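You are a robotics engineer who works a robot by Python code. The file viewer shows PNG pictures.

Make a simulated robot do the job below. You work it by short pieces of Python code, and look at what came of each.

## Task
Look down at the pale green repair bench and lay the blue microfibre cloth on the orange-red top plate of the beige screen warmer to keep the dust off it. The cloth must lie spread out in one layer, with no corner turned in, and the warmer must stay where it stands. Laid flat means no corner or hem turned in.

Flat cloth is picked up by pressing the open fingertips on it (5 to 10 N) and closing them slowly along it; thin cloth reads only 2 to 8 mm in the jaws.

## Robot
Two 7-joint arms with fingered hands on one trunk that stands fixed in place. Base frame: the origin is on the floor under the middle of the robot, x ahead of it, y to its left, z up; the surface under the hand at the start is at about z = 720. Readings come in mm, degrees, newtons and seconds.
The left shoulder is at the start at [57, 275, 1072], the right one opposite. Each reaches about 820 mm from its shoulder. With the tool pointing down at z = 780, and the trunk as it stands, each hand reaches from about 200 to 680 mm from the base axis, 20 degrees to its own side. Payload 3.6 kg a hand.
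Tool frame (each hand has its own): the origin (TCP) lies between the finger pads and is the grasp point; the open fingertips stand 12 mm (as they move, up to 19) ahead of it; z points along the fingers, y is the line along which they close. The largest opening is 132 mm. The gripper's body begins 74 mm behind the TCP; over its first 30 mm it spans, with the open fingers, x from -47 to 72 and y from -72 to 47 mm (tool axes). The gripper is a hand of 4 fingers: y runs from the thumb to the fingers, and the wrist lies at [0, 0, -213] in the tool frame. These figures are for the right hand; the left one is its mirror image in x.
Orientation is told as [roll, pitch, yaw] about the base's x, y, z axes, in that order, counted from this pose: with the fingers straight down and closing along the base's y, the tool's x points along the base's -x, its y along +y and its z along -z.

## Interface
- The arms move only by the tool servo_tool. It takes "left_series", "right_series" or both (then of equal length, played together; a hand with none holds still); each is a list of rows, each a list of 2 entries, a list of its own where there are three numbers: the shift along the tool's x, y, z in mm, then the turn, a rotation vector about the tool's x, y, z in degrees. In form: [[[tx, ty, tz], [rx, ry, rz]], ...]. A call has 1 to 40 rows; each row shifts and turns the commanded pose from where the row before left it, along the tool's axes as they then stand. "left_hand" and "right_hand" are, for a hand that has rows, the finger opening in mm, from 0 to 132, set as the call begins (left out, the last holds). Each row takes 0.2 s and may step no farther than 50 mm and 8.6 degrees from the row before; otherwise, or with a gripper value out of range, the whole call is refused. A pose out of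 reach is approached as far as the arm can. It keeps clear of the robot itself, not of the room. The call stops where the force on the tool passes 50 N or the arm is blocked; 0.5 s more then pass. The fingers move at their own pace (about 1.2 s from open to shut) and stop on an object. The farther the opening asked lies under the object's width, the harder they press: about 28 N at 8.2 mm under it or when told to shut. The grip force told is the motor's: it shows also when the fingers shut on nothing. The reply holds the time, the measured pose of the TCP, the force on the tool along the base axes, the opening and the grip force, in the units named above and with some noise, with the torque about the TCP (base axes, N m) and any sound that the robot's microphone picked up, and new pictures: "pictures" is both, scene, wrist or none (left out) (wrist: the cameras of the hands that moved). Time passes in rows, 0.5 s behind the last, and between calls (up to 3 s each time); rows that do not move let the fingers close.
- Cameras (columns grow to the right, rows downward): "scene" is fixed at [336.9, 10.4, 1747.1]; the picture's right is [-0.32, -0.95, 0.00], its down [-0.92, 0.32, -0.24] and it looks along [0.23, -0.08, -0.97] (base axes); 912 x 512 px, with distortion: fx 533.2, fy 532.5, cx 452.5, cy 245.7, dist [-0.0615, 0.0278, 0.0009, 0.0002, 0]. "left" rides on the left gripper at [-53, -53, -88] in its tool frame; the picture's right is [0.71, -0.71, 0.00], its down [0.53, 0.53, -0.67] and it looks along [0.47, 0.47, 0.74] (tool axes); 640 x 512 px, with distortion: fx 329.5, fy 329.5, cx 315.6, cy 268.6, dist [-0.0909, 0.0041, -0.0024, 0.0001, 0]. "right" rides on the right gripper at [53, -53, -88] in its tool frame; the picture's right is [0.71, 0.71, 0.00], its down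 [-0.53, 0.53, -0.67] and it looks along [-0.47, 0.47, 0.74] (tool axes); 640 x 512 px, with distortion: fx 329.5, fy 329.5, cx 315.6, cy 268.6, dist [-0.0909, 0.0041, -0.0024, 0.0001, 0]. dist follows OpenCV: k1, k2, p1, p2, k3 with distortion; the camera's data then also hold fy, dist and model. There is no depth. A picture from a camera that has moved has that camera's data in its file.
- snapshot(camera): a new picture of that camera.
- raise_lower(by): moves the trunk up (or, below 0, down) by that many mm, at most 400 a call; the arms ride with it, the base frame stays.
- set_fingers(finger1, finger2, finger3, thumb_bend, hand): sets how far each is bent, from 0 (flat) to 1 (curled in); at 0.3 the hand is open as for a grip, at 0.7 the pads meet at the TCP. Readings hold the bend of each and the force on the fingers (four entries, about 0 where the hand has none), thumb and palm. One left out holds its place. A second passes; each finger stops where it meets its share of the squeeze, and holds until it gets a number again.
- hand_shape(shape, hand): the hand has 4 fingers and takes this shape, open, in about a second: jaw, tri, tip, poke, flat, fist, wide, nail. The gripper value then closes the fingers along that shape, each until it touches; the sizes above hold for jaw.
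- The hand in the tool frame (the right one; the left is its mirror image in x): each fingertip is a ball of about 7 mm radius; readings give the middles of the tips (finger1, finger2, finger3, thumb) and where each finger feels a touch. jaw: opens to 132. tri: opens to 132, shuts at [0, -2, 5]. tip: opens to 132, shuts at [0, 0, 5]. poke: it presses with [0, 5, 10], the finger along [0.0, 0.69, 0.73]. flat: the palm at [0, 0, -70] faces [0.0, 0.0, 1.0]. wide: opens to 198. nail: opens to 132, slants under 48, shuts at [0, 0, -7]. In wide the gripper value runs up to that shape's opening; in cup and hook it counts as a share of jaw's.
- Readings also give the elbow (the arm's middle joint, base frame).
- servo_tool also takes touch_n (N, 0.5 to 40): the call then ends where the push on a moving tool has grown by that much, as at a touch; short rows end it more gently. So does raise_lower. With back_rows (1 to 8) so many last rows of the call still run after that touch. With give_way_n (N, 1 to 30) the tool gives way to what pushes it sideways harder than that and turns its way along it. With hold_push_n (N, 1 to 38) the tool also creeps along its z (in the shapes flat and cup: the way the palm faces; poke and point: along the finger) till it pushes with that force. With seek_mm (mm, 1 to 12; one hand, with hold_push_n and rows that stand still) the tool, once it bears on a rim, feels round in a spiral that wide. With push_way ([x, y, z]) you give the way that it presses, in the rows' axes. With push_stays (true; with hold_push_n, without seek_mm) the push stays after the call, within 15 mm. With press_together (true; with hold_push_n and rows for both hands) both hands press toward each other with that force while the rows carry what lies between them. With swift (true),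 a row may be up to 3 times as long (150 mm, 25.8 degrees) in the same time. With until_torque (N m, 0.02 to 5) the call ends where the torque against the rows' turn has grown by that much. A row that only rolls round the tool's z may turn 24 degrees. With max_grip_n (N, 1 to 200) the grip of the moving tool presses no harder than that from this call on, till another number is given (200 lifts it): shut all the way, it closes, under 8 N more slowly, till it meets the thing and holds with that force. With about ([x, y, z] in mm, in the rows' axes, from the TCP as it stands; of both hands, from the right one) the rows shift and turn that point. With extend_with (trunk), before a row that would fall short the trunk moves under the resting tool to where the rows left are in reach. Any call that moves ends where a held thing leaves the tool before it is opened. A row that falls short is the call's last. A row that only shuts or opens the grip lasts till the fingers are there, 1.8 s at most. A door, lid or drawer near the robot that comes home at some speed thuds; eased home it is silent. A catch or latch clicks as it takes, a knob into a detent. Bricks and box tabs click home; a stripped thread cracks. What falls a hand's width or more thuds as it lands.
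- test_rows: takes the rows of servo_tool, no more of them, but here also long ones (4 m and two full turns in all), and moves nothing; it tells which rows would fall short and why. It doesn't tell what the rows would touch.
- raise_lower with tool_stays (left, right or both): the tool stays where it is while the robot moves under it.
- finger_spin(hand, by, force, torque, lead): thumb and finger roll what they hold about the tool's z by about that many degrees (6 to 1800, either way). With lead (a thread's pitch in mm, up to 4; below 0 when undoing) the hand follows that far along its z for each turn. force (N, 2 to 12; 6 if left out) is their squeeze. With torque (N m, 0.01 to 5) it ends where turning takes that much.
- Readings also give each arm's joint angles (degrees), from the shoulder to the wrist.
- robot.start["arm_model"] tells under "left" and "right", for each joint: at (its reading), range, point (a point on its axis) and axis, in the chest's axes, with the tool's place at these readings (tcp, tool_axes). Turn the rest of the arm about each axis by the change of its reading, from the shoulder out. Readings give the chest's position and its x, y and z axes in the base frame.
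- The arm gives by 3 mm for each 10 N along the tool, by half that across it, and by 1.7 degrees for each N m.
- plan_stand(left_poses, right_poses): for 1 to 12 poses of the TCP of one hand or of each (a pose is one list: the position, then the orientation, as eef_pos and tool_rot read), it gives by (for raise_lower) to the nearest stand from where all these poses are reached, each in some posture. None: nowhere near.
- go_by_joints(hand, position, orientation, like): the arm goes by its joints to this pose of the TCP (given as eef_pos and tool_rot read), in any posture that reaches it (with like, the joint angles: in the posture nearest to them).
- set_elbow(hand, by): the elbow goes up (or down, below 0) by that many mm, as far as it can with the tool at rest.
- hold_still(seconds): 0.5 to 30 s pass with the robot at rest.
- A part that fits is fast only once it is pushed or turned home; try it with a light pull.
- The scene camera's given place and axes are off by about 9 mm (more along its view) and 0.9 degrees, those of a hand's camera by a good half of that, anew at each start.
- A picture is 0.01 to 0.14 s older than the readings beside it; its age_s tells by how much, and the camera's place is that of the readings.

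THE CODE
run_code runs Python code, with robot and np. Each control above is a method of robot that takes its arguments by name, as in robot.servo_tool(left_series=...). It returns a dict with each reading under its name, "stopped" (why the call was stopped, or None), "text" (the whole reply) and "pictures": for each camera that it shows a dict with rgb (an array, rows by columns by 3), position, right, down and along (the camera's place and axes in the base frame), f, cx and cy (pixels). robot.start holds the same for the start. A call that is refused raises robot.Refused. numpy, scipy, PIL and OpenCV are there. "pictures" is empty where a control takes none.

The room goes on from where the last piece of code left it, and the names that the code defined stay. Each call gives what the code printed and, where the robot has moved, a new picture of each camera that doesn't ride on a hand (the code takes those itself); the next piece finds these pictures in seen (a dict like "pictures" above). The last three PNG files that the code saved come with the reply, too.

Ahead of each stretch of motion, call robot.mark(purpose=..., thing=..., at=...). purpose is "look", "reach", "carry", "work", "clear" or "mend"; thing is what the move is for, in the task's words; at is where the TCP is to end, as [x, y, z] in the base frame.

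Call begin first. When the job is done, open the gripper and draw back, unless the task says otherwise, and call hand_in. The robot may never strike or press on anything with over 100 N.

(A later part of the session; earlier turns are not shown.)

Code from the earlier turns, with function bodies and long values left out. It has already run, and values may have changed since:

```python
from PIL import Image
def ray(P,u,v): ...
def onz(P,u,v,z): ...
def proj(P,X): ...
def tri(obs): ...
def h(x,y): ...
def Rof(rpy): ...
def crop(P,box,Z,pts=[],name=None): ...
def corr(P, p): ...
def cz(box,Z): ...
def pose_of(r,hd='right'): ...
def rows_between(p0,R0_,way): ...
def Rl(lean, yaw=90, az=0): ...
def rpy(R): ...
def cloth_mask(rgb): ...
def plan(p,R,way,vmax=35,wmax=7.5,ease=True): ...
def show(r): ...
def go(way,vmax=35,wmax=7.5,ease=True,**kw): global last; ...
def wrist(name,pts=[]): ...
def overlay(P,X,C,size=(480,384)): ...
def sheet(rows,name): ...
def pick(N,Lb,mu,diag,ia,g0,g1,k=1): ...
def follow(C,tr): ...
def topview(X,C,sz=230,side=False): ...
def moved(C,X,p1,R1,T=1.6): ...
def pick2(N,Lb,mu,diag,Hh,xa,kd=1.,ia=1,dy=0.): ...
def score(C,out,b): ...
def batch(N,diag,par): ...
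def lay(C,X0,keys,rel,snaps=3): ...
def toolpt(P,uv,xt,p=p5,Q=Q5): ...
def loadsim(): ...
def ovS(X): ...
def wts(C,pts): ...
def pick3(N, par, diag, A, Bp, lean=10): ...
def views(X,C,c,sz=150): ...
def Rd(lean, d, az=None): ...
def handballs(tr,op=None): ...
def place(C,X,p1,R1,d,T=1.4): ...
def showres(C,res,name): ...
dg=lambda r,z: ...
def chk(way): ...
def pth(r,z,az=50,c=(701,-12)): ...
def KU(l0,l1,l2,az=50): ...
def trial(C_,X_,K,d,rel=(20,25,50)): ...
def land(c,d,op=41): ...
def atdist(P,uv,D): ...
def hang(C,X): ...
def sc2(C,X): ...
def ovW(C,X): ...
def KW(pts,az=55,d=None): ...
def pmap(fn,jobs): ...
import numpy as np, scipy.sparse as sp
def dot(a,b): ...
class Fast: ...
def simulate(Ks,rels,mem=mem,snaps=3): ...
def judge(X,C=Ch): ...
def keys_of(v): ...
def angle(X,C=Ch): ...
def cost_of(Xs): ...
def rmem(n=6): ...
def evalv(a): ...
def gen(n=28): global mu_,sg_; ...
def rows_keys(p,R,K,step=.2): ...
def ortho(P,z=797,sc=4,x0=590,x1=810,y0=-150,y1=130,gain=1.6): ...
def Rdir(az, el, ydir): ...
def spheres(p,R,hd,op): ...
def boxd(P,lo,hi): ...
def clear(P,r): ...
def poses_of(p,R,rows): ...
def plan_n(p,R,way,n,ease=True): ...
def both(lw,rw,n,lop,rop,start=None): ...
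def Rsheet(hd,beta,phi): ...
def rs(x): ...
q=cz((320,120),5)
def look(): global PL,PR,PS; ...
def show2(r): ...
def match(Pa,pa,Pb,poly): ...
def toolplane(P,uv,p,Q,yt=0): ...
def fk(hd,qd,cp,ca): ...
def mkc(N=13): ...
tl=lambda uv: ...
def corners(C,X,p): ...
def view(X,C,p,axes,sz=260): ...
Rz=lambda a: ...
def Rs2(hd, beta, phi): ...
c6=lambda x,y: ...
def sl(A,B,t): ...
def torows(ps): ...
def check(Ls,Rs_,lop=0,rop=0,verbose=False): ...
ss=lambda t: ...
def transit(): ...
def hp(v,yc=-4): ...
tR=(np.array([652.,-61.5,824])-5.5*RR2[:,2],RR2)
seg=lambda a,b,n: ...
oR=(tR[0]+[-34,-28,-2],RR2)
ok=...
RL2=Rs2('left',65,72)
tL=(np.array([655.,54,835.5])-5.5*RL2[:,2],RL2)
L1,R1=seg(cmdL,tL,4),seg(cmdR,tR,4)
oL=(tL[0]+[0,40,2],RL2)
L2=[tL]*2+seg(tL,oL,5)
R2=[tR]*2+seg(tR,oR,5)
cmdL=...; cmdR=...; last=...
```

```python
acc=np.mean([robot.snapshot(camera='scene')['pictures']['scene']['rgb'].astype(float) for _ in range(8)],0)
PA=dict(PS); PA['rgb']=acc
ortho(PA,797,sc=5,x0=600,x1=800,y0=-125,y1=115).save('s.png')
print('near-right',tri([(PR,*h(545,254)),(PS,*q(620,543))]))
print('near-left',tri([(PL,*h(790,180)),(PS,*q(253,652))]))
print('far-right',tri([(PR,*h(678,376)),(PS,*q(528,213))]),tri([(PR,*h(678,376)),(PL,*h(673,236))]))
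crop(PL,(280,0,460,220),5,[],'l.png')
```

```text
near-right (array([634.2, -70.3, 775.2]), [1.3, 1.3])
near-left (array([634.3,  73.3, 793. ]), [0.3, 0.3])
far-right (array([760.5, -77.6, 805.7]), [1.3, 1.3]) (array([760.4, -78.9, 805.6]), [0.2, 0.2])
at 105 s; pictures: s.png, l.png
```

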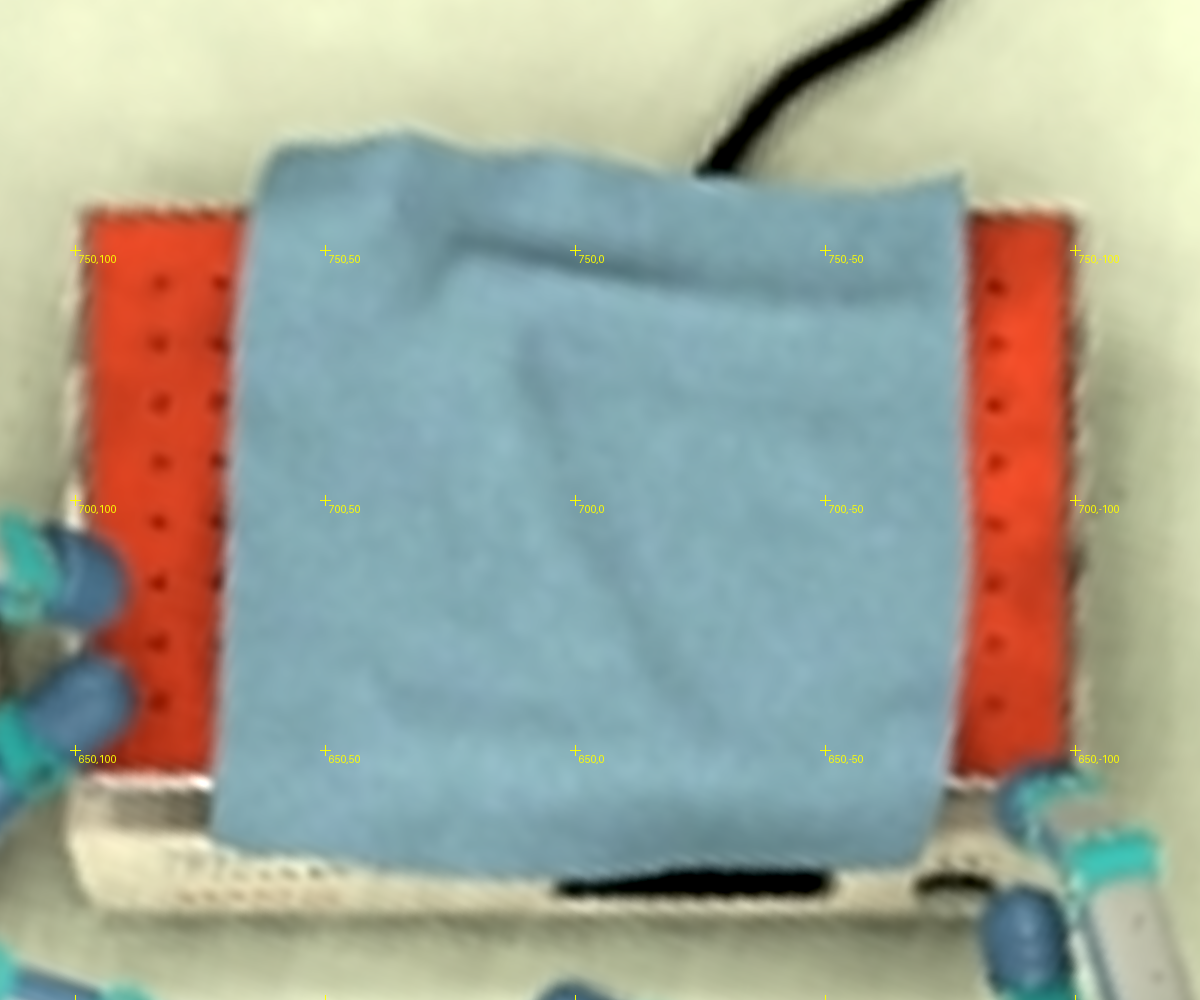

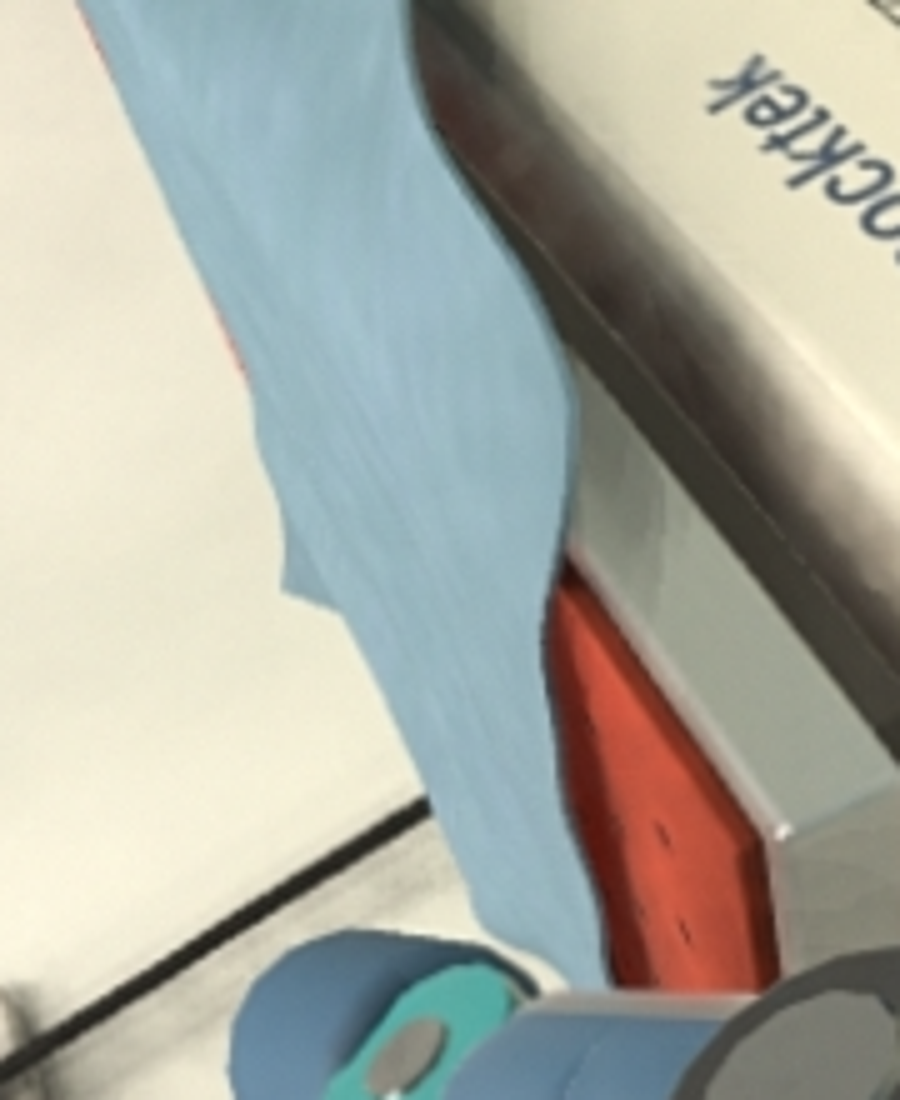

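```python
def campred(p,R,X):
    c=p+R@[-53,-53,-88]; d=(np.array(X)-c)@R; rt=np.array([.71,-.71,0]);dn=np.array([.53,.53,-.67]);al=np.array([.47,.47,.74])
    return c.round(),(2*(315.6+329.5*(d@rt)/(d@al)).round(),2*(268.6+329.5*(d@dn)/(d@al)).round()),round(np.linalg.norm(d))
for p,be,ph in (((715,150,905),60,35),((705,160,915),55,25),((715,160,910),50,30)):
    print(campred(np.array(p,float),Rs2('left',be,ph),(770,61,790)))
eL=(np.array([712.,160,915]),Rs2('left',55,30)); eR=(np.array([540.,-185,930]),Rs2('right',25,35))
n3=12; L3=[];R3=[]
for i in range(n3+1):
    t=i/n3; a=.5*ss(t)+.5*t; up_=1-(1-a)**2; lat=ss((t-.1)/.9)
    L3.append((cmdL[0]+(eL[0]-cmdL[0])*[lat,lat,up_],sl(cmdL[1],eL[1],lat)))
    R3.append((cmdR[0]+(eR[0]-cmdR[0])*[a,a,up_],sl(cmdR[1],eR[1],lat)))
check(L3,R3,50,50,True); print(robot.test_rows(left_series=torows(L3),right_series=torows(R3))['text'])
```

```text
(array([620., 200., 948.]), (np.float64(798.0), np.float64(334.0)), 258)
(array([617., 202., 978.]), (np.float64(724.0), np.float64(346.0)), 280)
(array([621., 193., 968.]), (np.float64(726.0), np.float64(276.0)), 267)
0 [653.  99. 838.] [613. -91. 824.] {'L bottle': 14, 'L warmer': 4, 'L supply': 12, 'L white': 26, 'R warmer': 23}
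1 [653.  99. 846.] [609. -96. 835.] {'L bottle': 14, 'L warmer': 12, 'L supply': 17, 'L white': 26, 'R warmer': 28}
2 [654. 100. 856.] [ 604. -102.  848.] {'L bottle': 15, 'L warmer': 22, 'L supply': 24, 'L white': 25}
3 [657. 104. 866.] [ 598. -110.  863.] {'L bottle': 17, 'L white': 21}
4 [663. 109. 877.] [ 591. -119.  878.] {'L bottle': 24, 'L white': 16}
5 [670. 116. 887.] [ 584. -128.  891.] {'L white': 14}
6 [677. 124. 896.] [ 577. -138.  904.] {'L white': 17}
7 [686. 133. 903.] [ 569. -148.  913.] {'L white': 25}
8 [694. 141. 908.] [ 562. -157.  921.] {}
9 [701. 148. 912.] [ 555. -166.  926.] {}
10 [707. 154. 914.] [ 549. -174.  928.] {}
11 [711. 159. 915.] [ 544. -180.  930.] {'L supply': 30}
12 [712. 160. 915.] [ 540. -185.  930.] {'L supply': 29}
{'L bottle': 14, 'L warmer': 4, 'L supply': 12, 'L white': 14, 'R warmer': 23, 'R iron': 40, 'hands': 56} max step [np.float64(18.5), np.float64(6.0)]
every row is in reach
left fingertips at the last pose, as now bent (base frame): [[671.0, 113.0, 987.0], [727.0, 157.0, 919.0], [750.0, 223.0, 851.0], [702.0, 157.0, 905.0]]
right fingertips at the last pose, as now bent (base frame): [[512.0, -102.0, 969.0], [554.0, -183.0, 934.0], [558.0, -276.0, 902.0], [531.0, -183.0, 917.0]]
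at 105 s; pictures: scene
```

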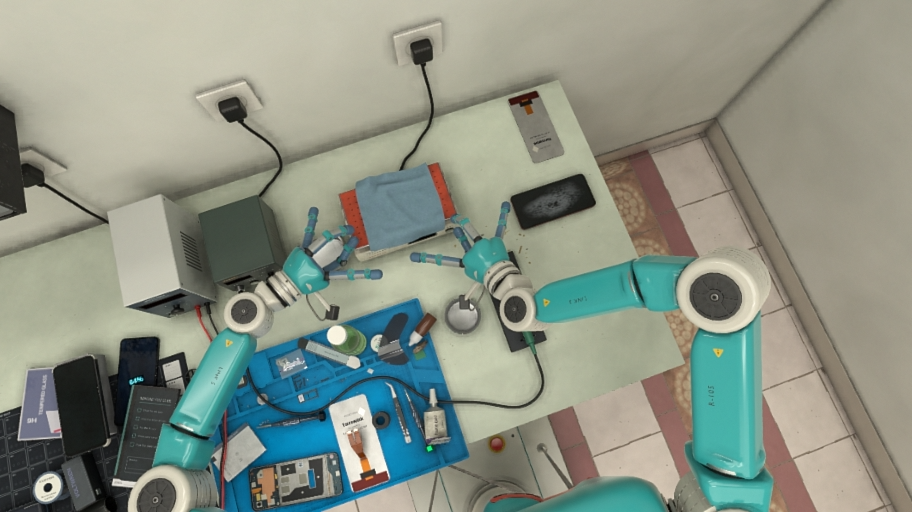

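```python
eL=(np.array([712.,155,925]),Rs2('left',50,28)); print(campred(*eL,(770,61,790)))
L3=[];R3=[]
for i in range(n3+1):
    t=i/n3; a=.5*ss(t)+.5*t; up_=1-(1-a)**2.3; lat=ss((t-.18)/.82); tr=ss((t-.12)/.88)
    L3.append((cmdL[0]+(eL[0]-cmdL[0])*[lat,lat,up_],sl(cmdL[1],eL[1],tr)))
    R3.append((cmdR[0]+(eR[0]-cmdR[0])*[a,a,up_],sl(cmdR[1],eR[1],tr)))
check(L3[1:],R3[1:],35,50)
t=robot.test_rows(left_series=torows(L3),right_series=torows(R3)); print(t['text'][:30])
if 'every row is in reach' in t['text']:
    robot.mark(purpose='clear',thing='blue microfibre cloth',at=eL[0].round().tolist())
    last=robot.servo_tool(left_series=torows(L3),right_series=torows(R3),left_hand=35,right_hand=50); cmdL,cmdR=eL,eR; show2(last); look()
```

```text
(array([620., 188., 986.]), (np.float64(748.0), np.float64(298.0)), 278)
{'L bottle': 14, 'L warmer': 20, 'L supply': 19, 'L white': 26, 'R warmer': 29, 'R iron': 45, 'hands': 59} max step [np.float64(19.2), np.float64(6.6)]
every row is in reach
left fin
None 108.0
left [713.3, 155.8, 924.5] [39.6, -42.6, -119.1] [-0.2, 0.0, -0.3] 34.7 0.1 [[-96.1, 0.2, -9.3], [-0.6, 23.6, 6.5], [95.9, -0.1, -8.9], [-0.1, -24.5, 4.9]] [109.5, 46.7, -102.9, 43.6, -11.3, 58.2, 165.9]
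right [538.7, -185.7, 930.2] [37.7, 20.4, -75.0] [-0.6, -0.4, 0.6] 50.9 0.0 [[96.5, 0.4, -9.7], [0.5, 31.4, 5.5], [-96.1, -0.1, -8.7], [0.3, -31.6, 4.6]] [142.5, 75.4, -124.2, 114.7, 109.1, -31.1, 50.3]
at 108 s; pictures: scene, l.png, r.png, s.png
```

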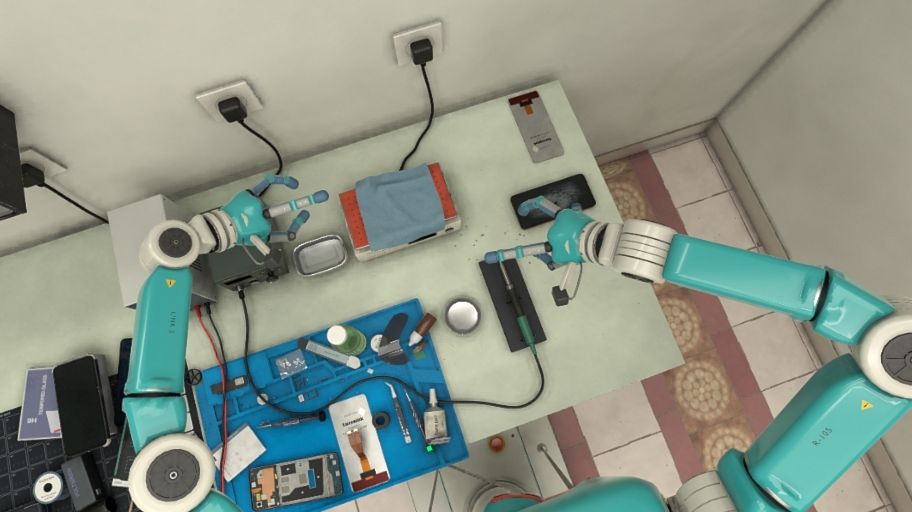

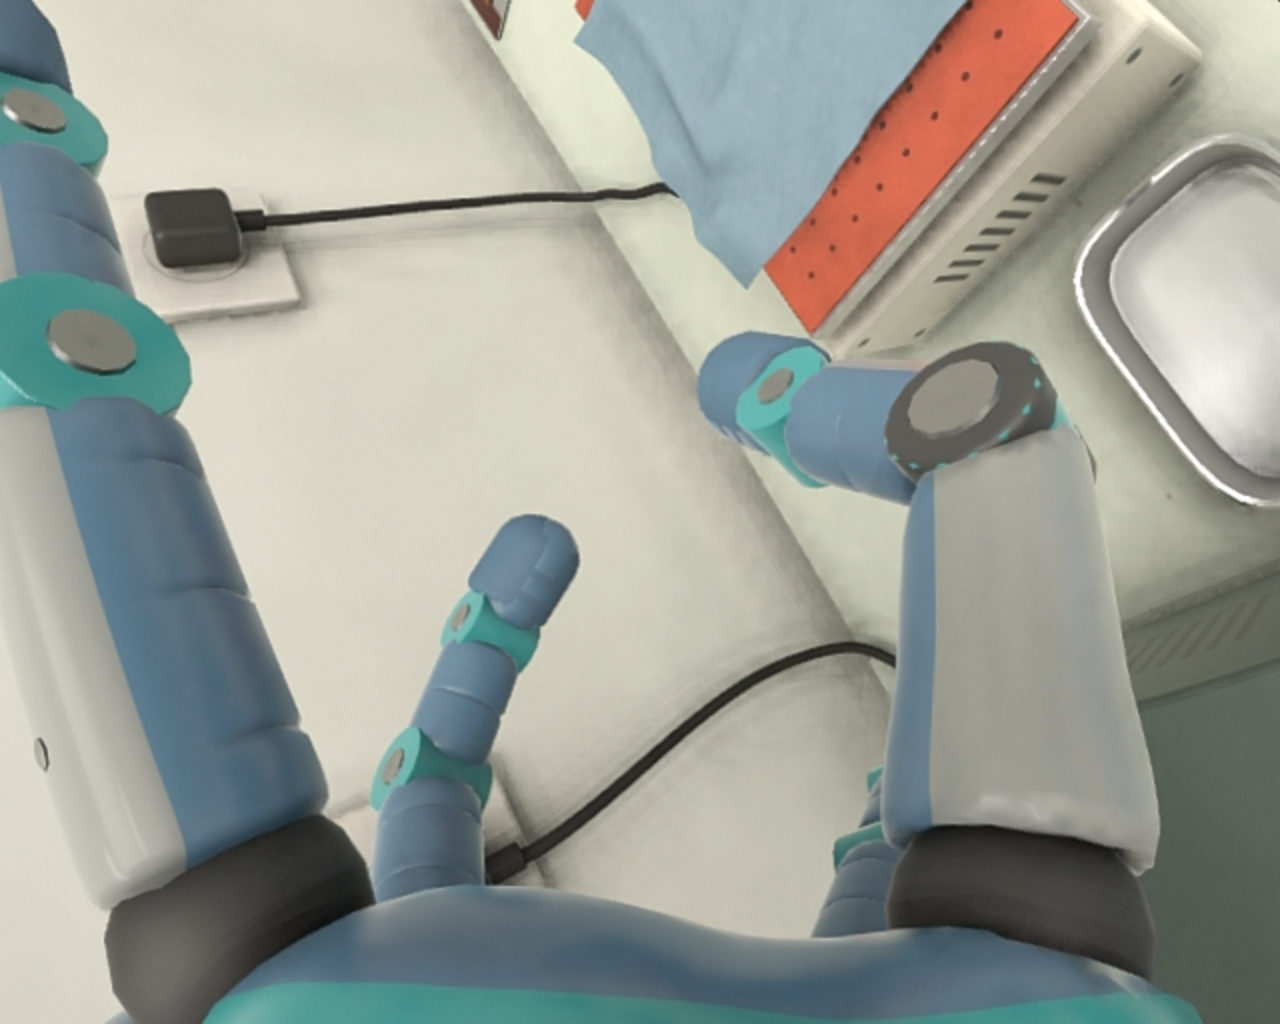

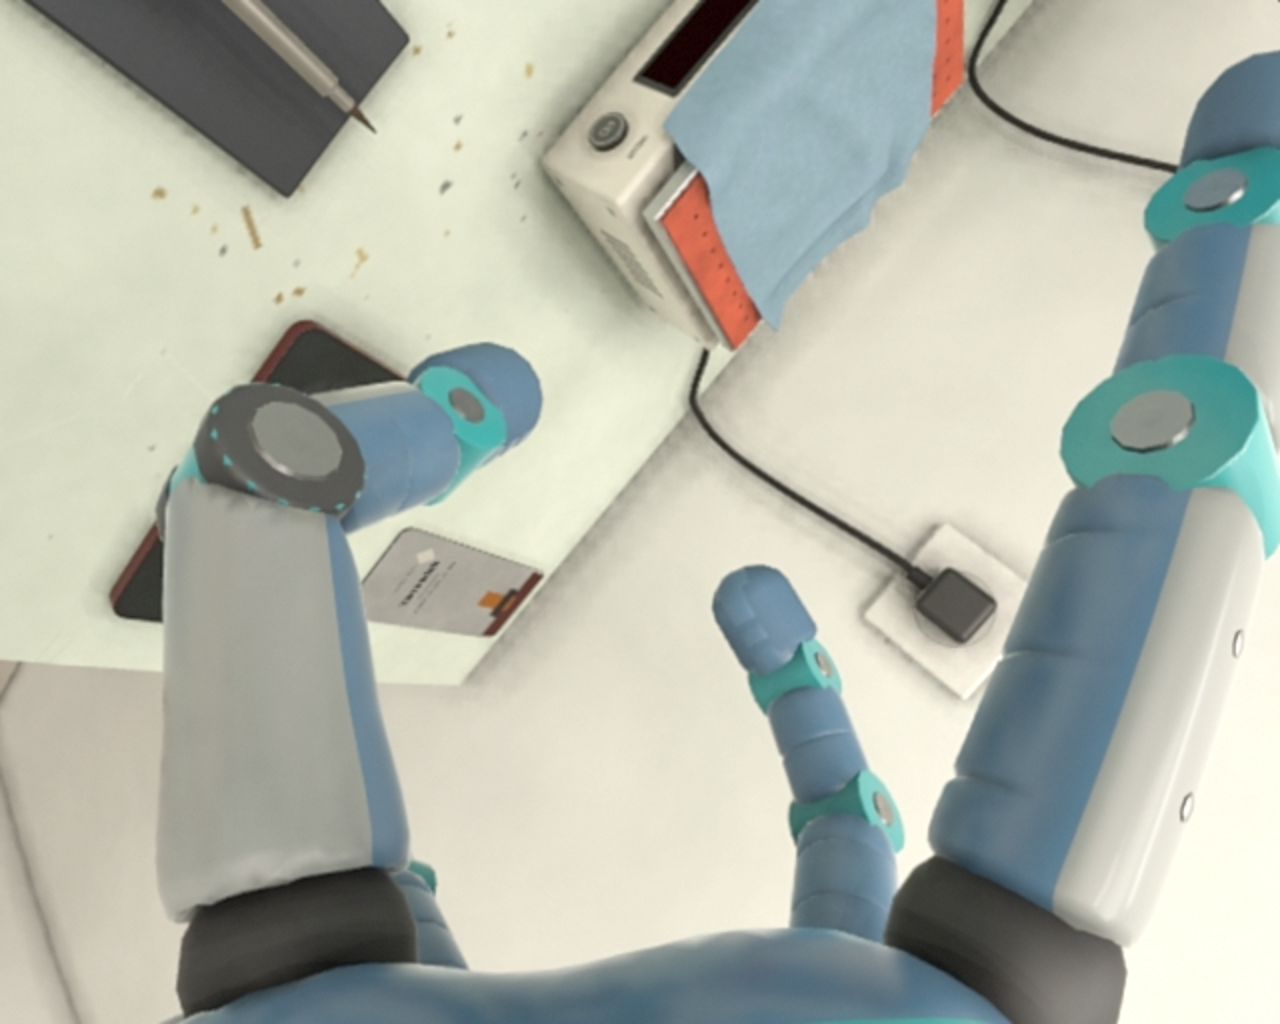

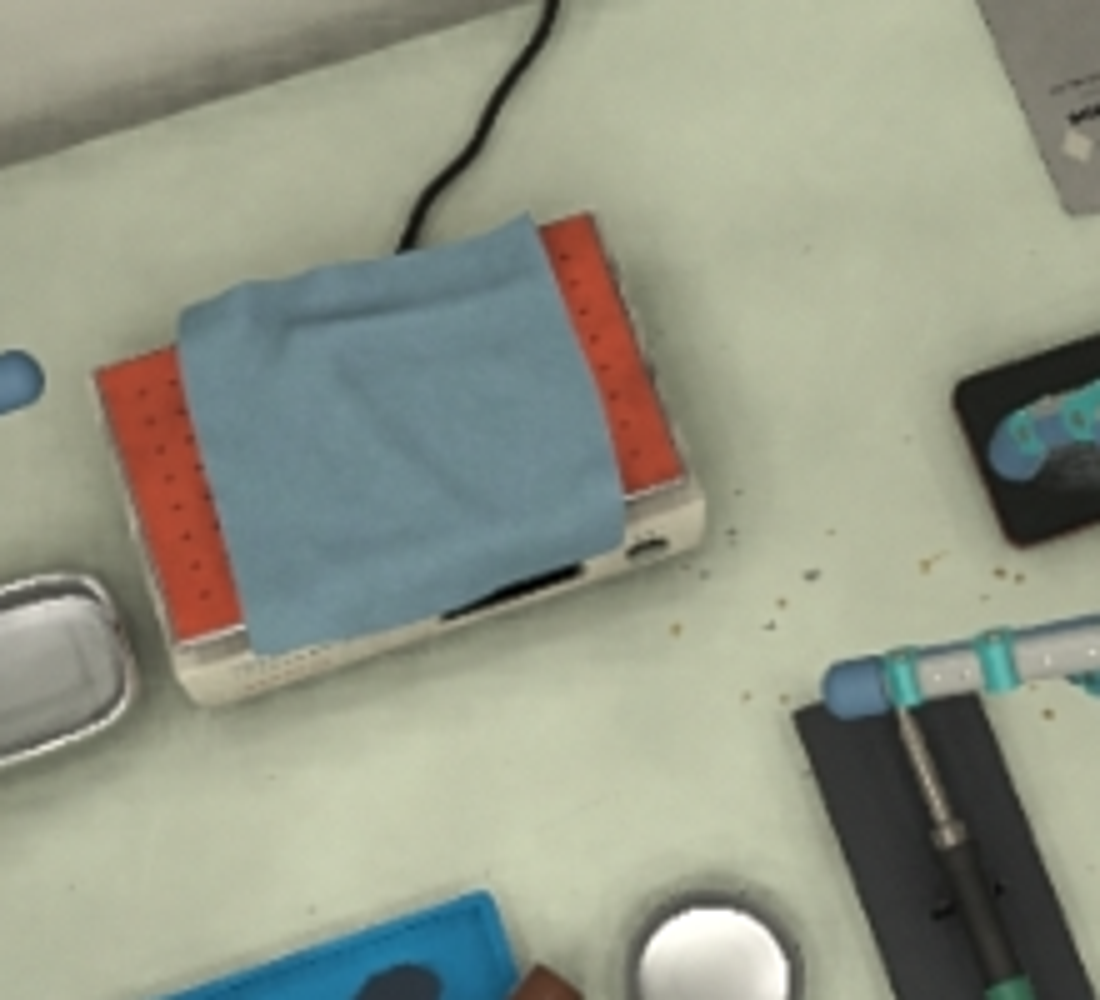

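```python
look()
print('far-left',tri([(PL,*h(748,288)),(PS,*q(183,310))]))
crop(PL,(270,0,490,176),5,[],'l.png'); crop(PR,(310,0,500,180),5,[],'r.png')
a=robot.start['pictures']['scene']['rgb']; b=PS['rgb']
Image.fromarray(np.vstack([a[60:512,100:720],b[60:512,100:720]])).resize((930,1356),Image.LANCZOS).save('s.png')
```

```text
far-left (array([772.6,  59. , 789.5]), [1.0, 1.0])
at 108 s; pictures: l.png, r.png, s.png
```

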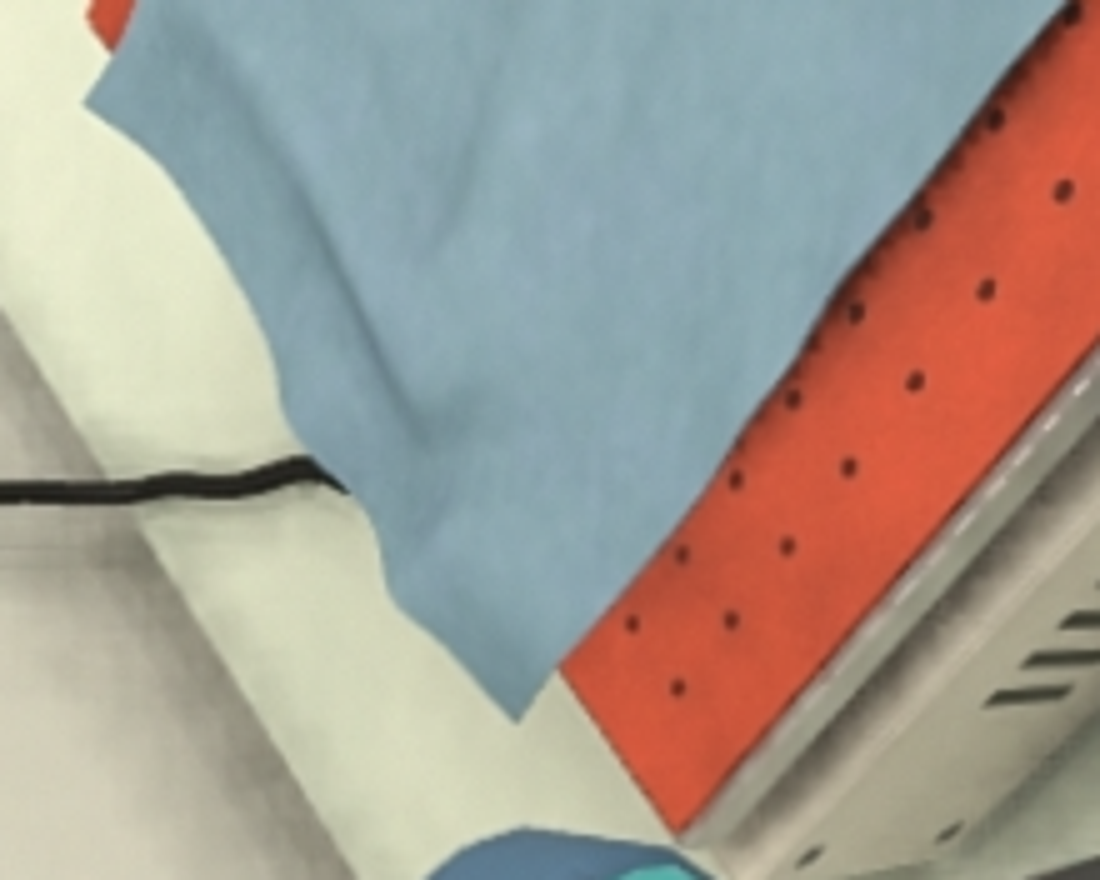

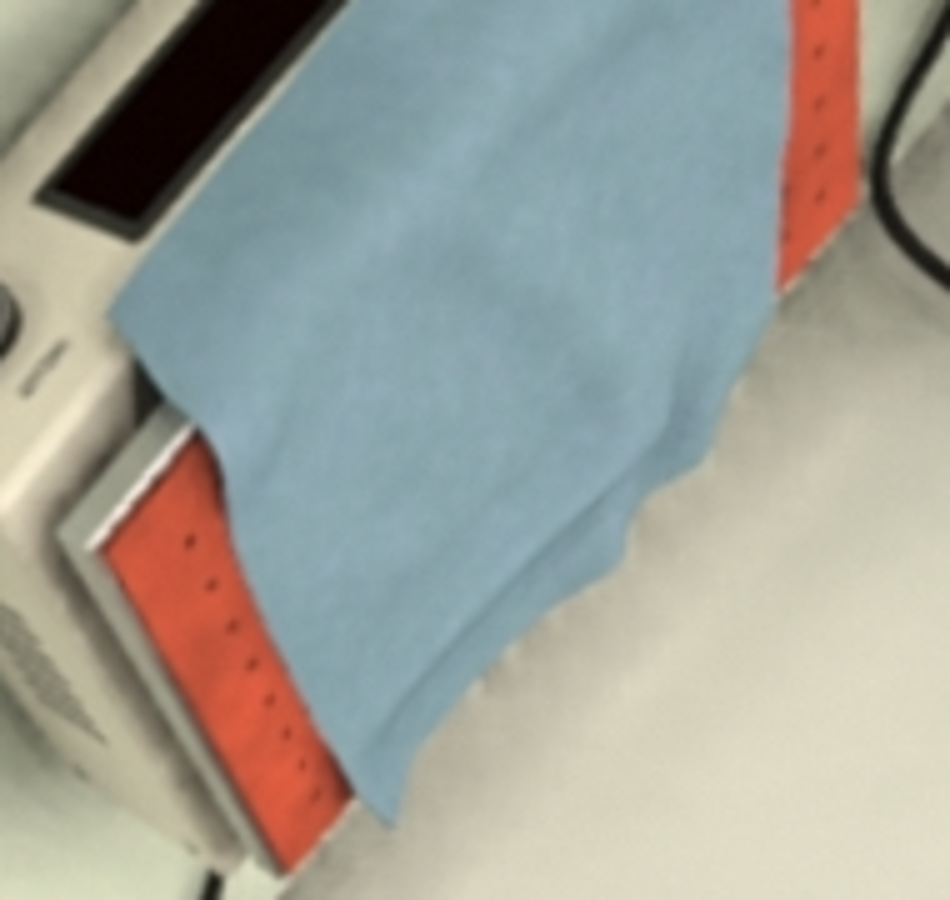

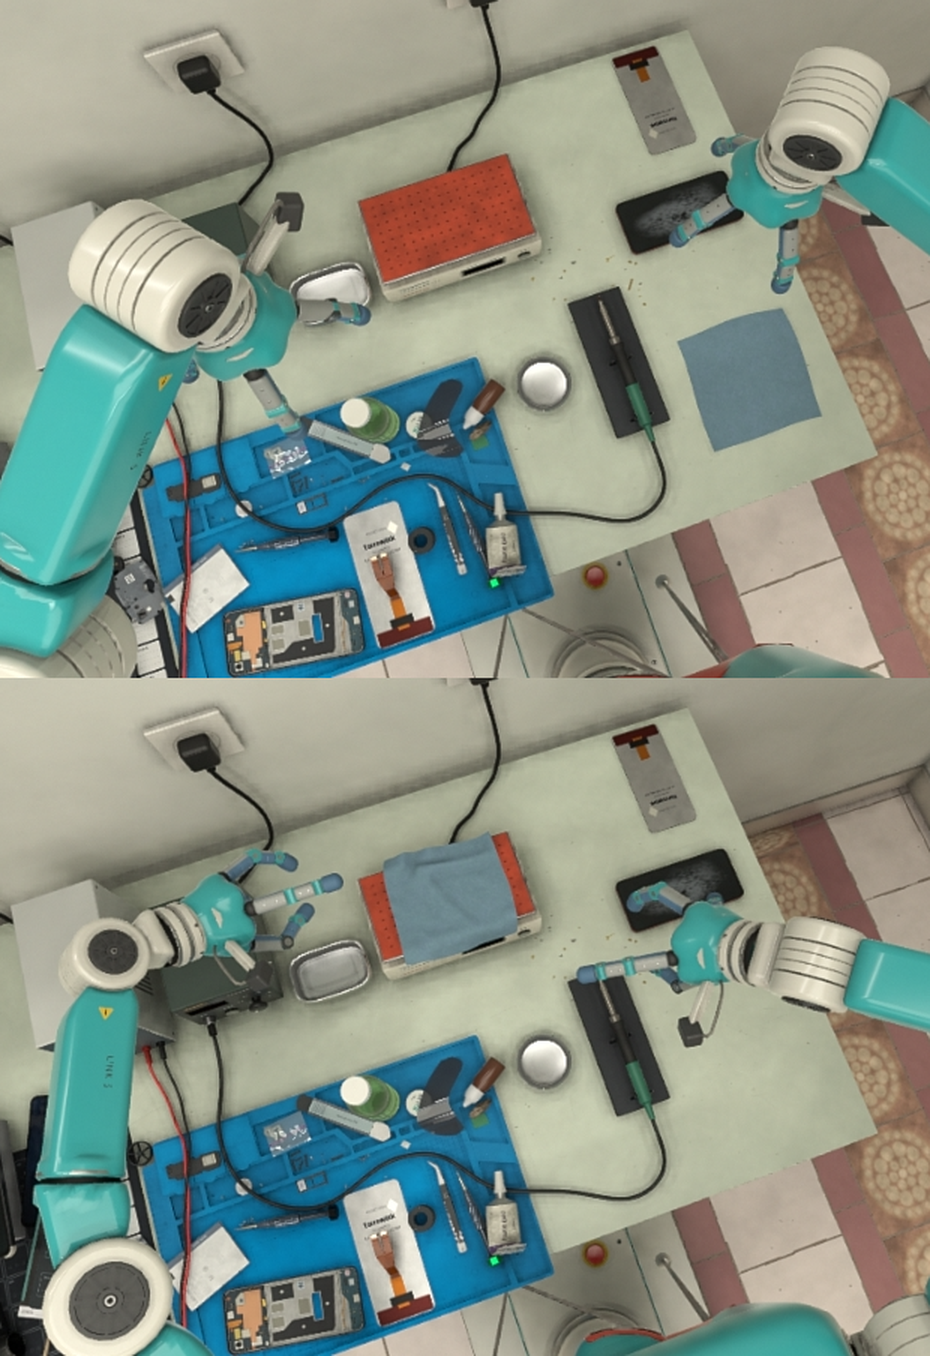

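Request:
hand_in()

```text
Handed in.
```

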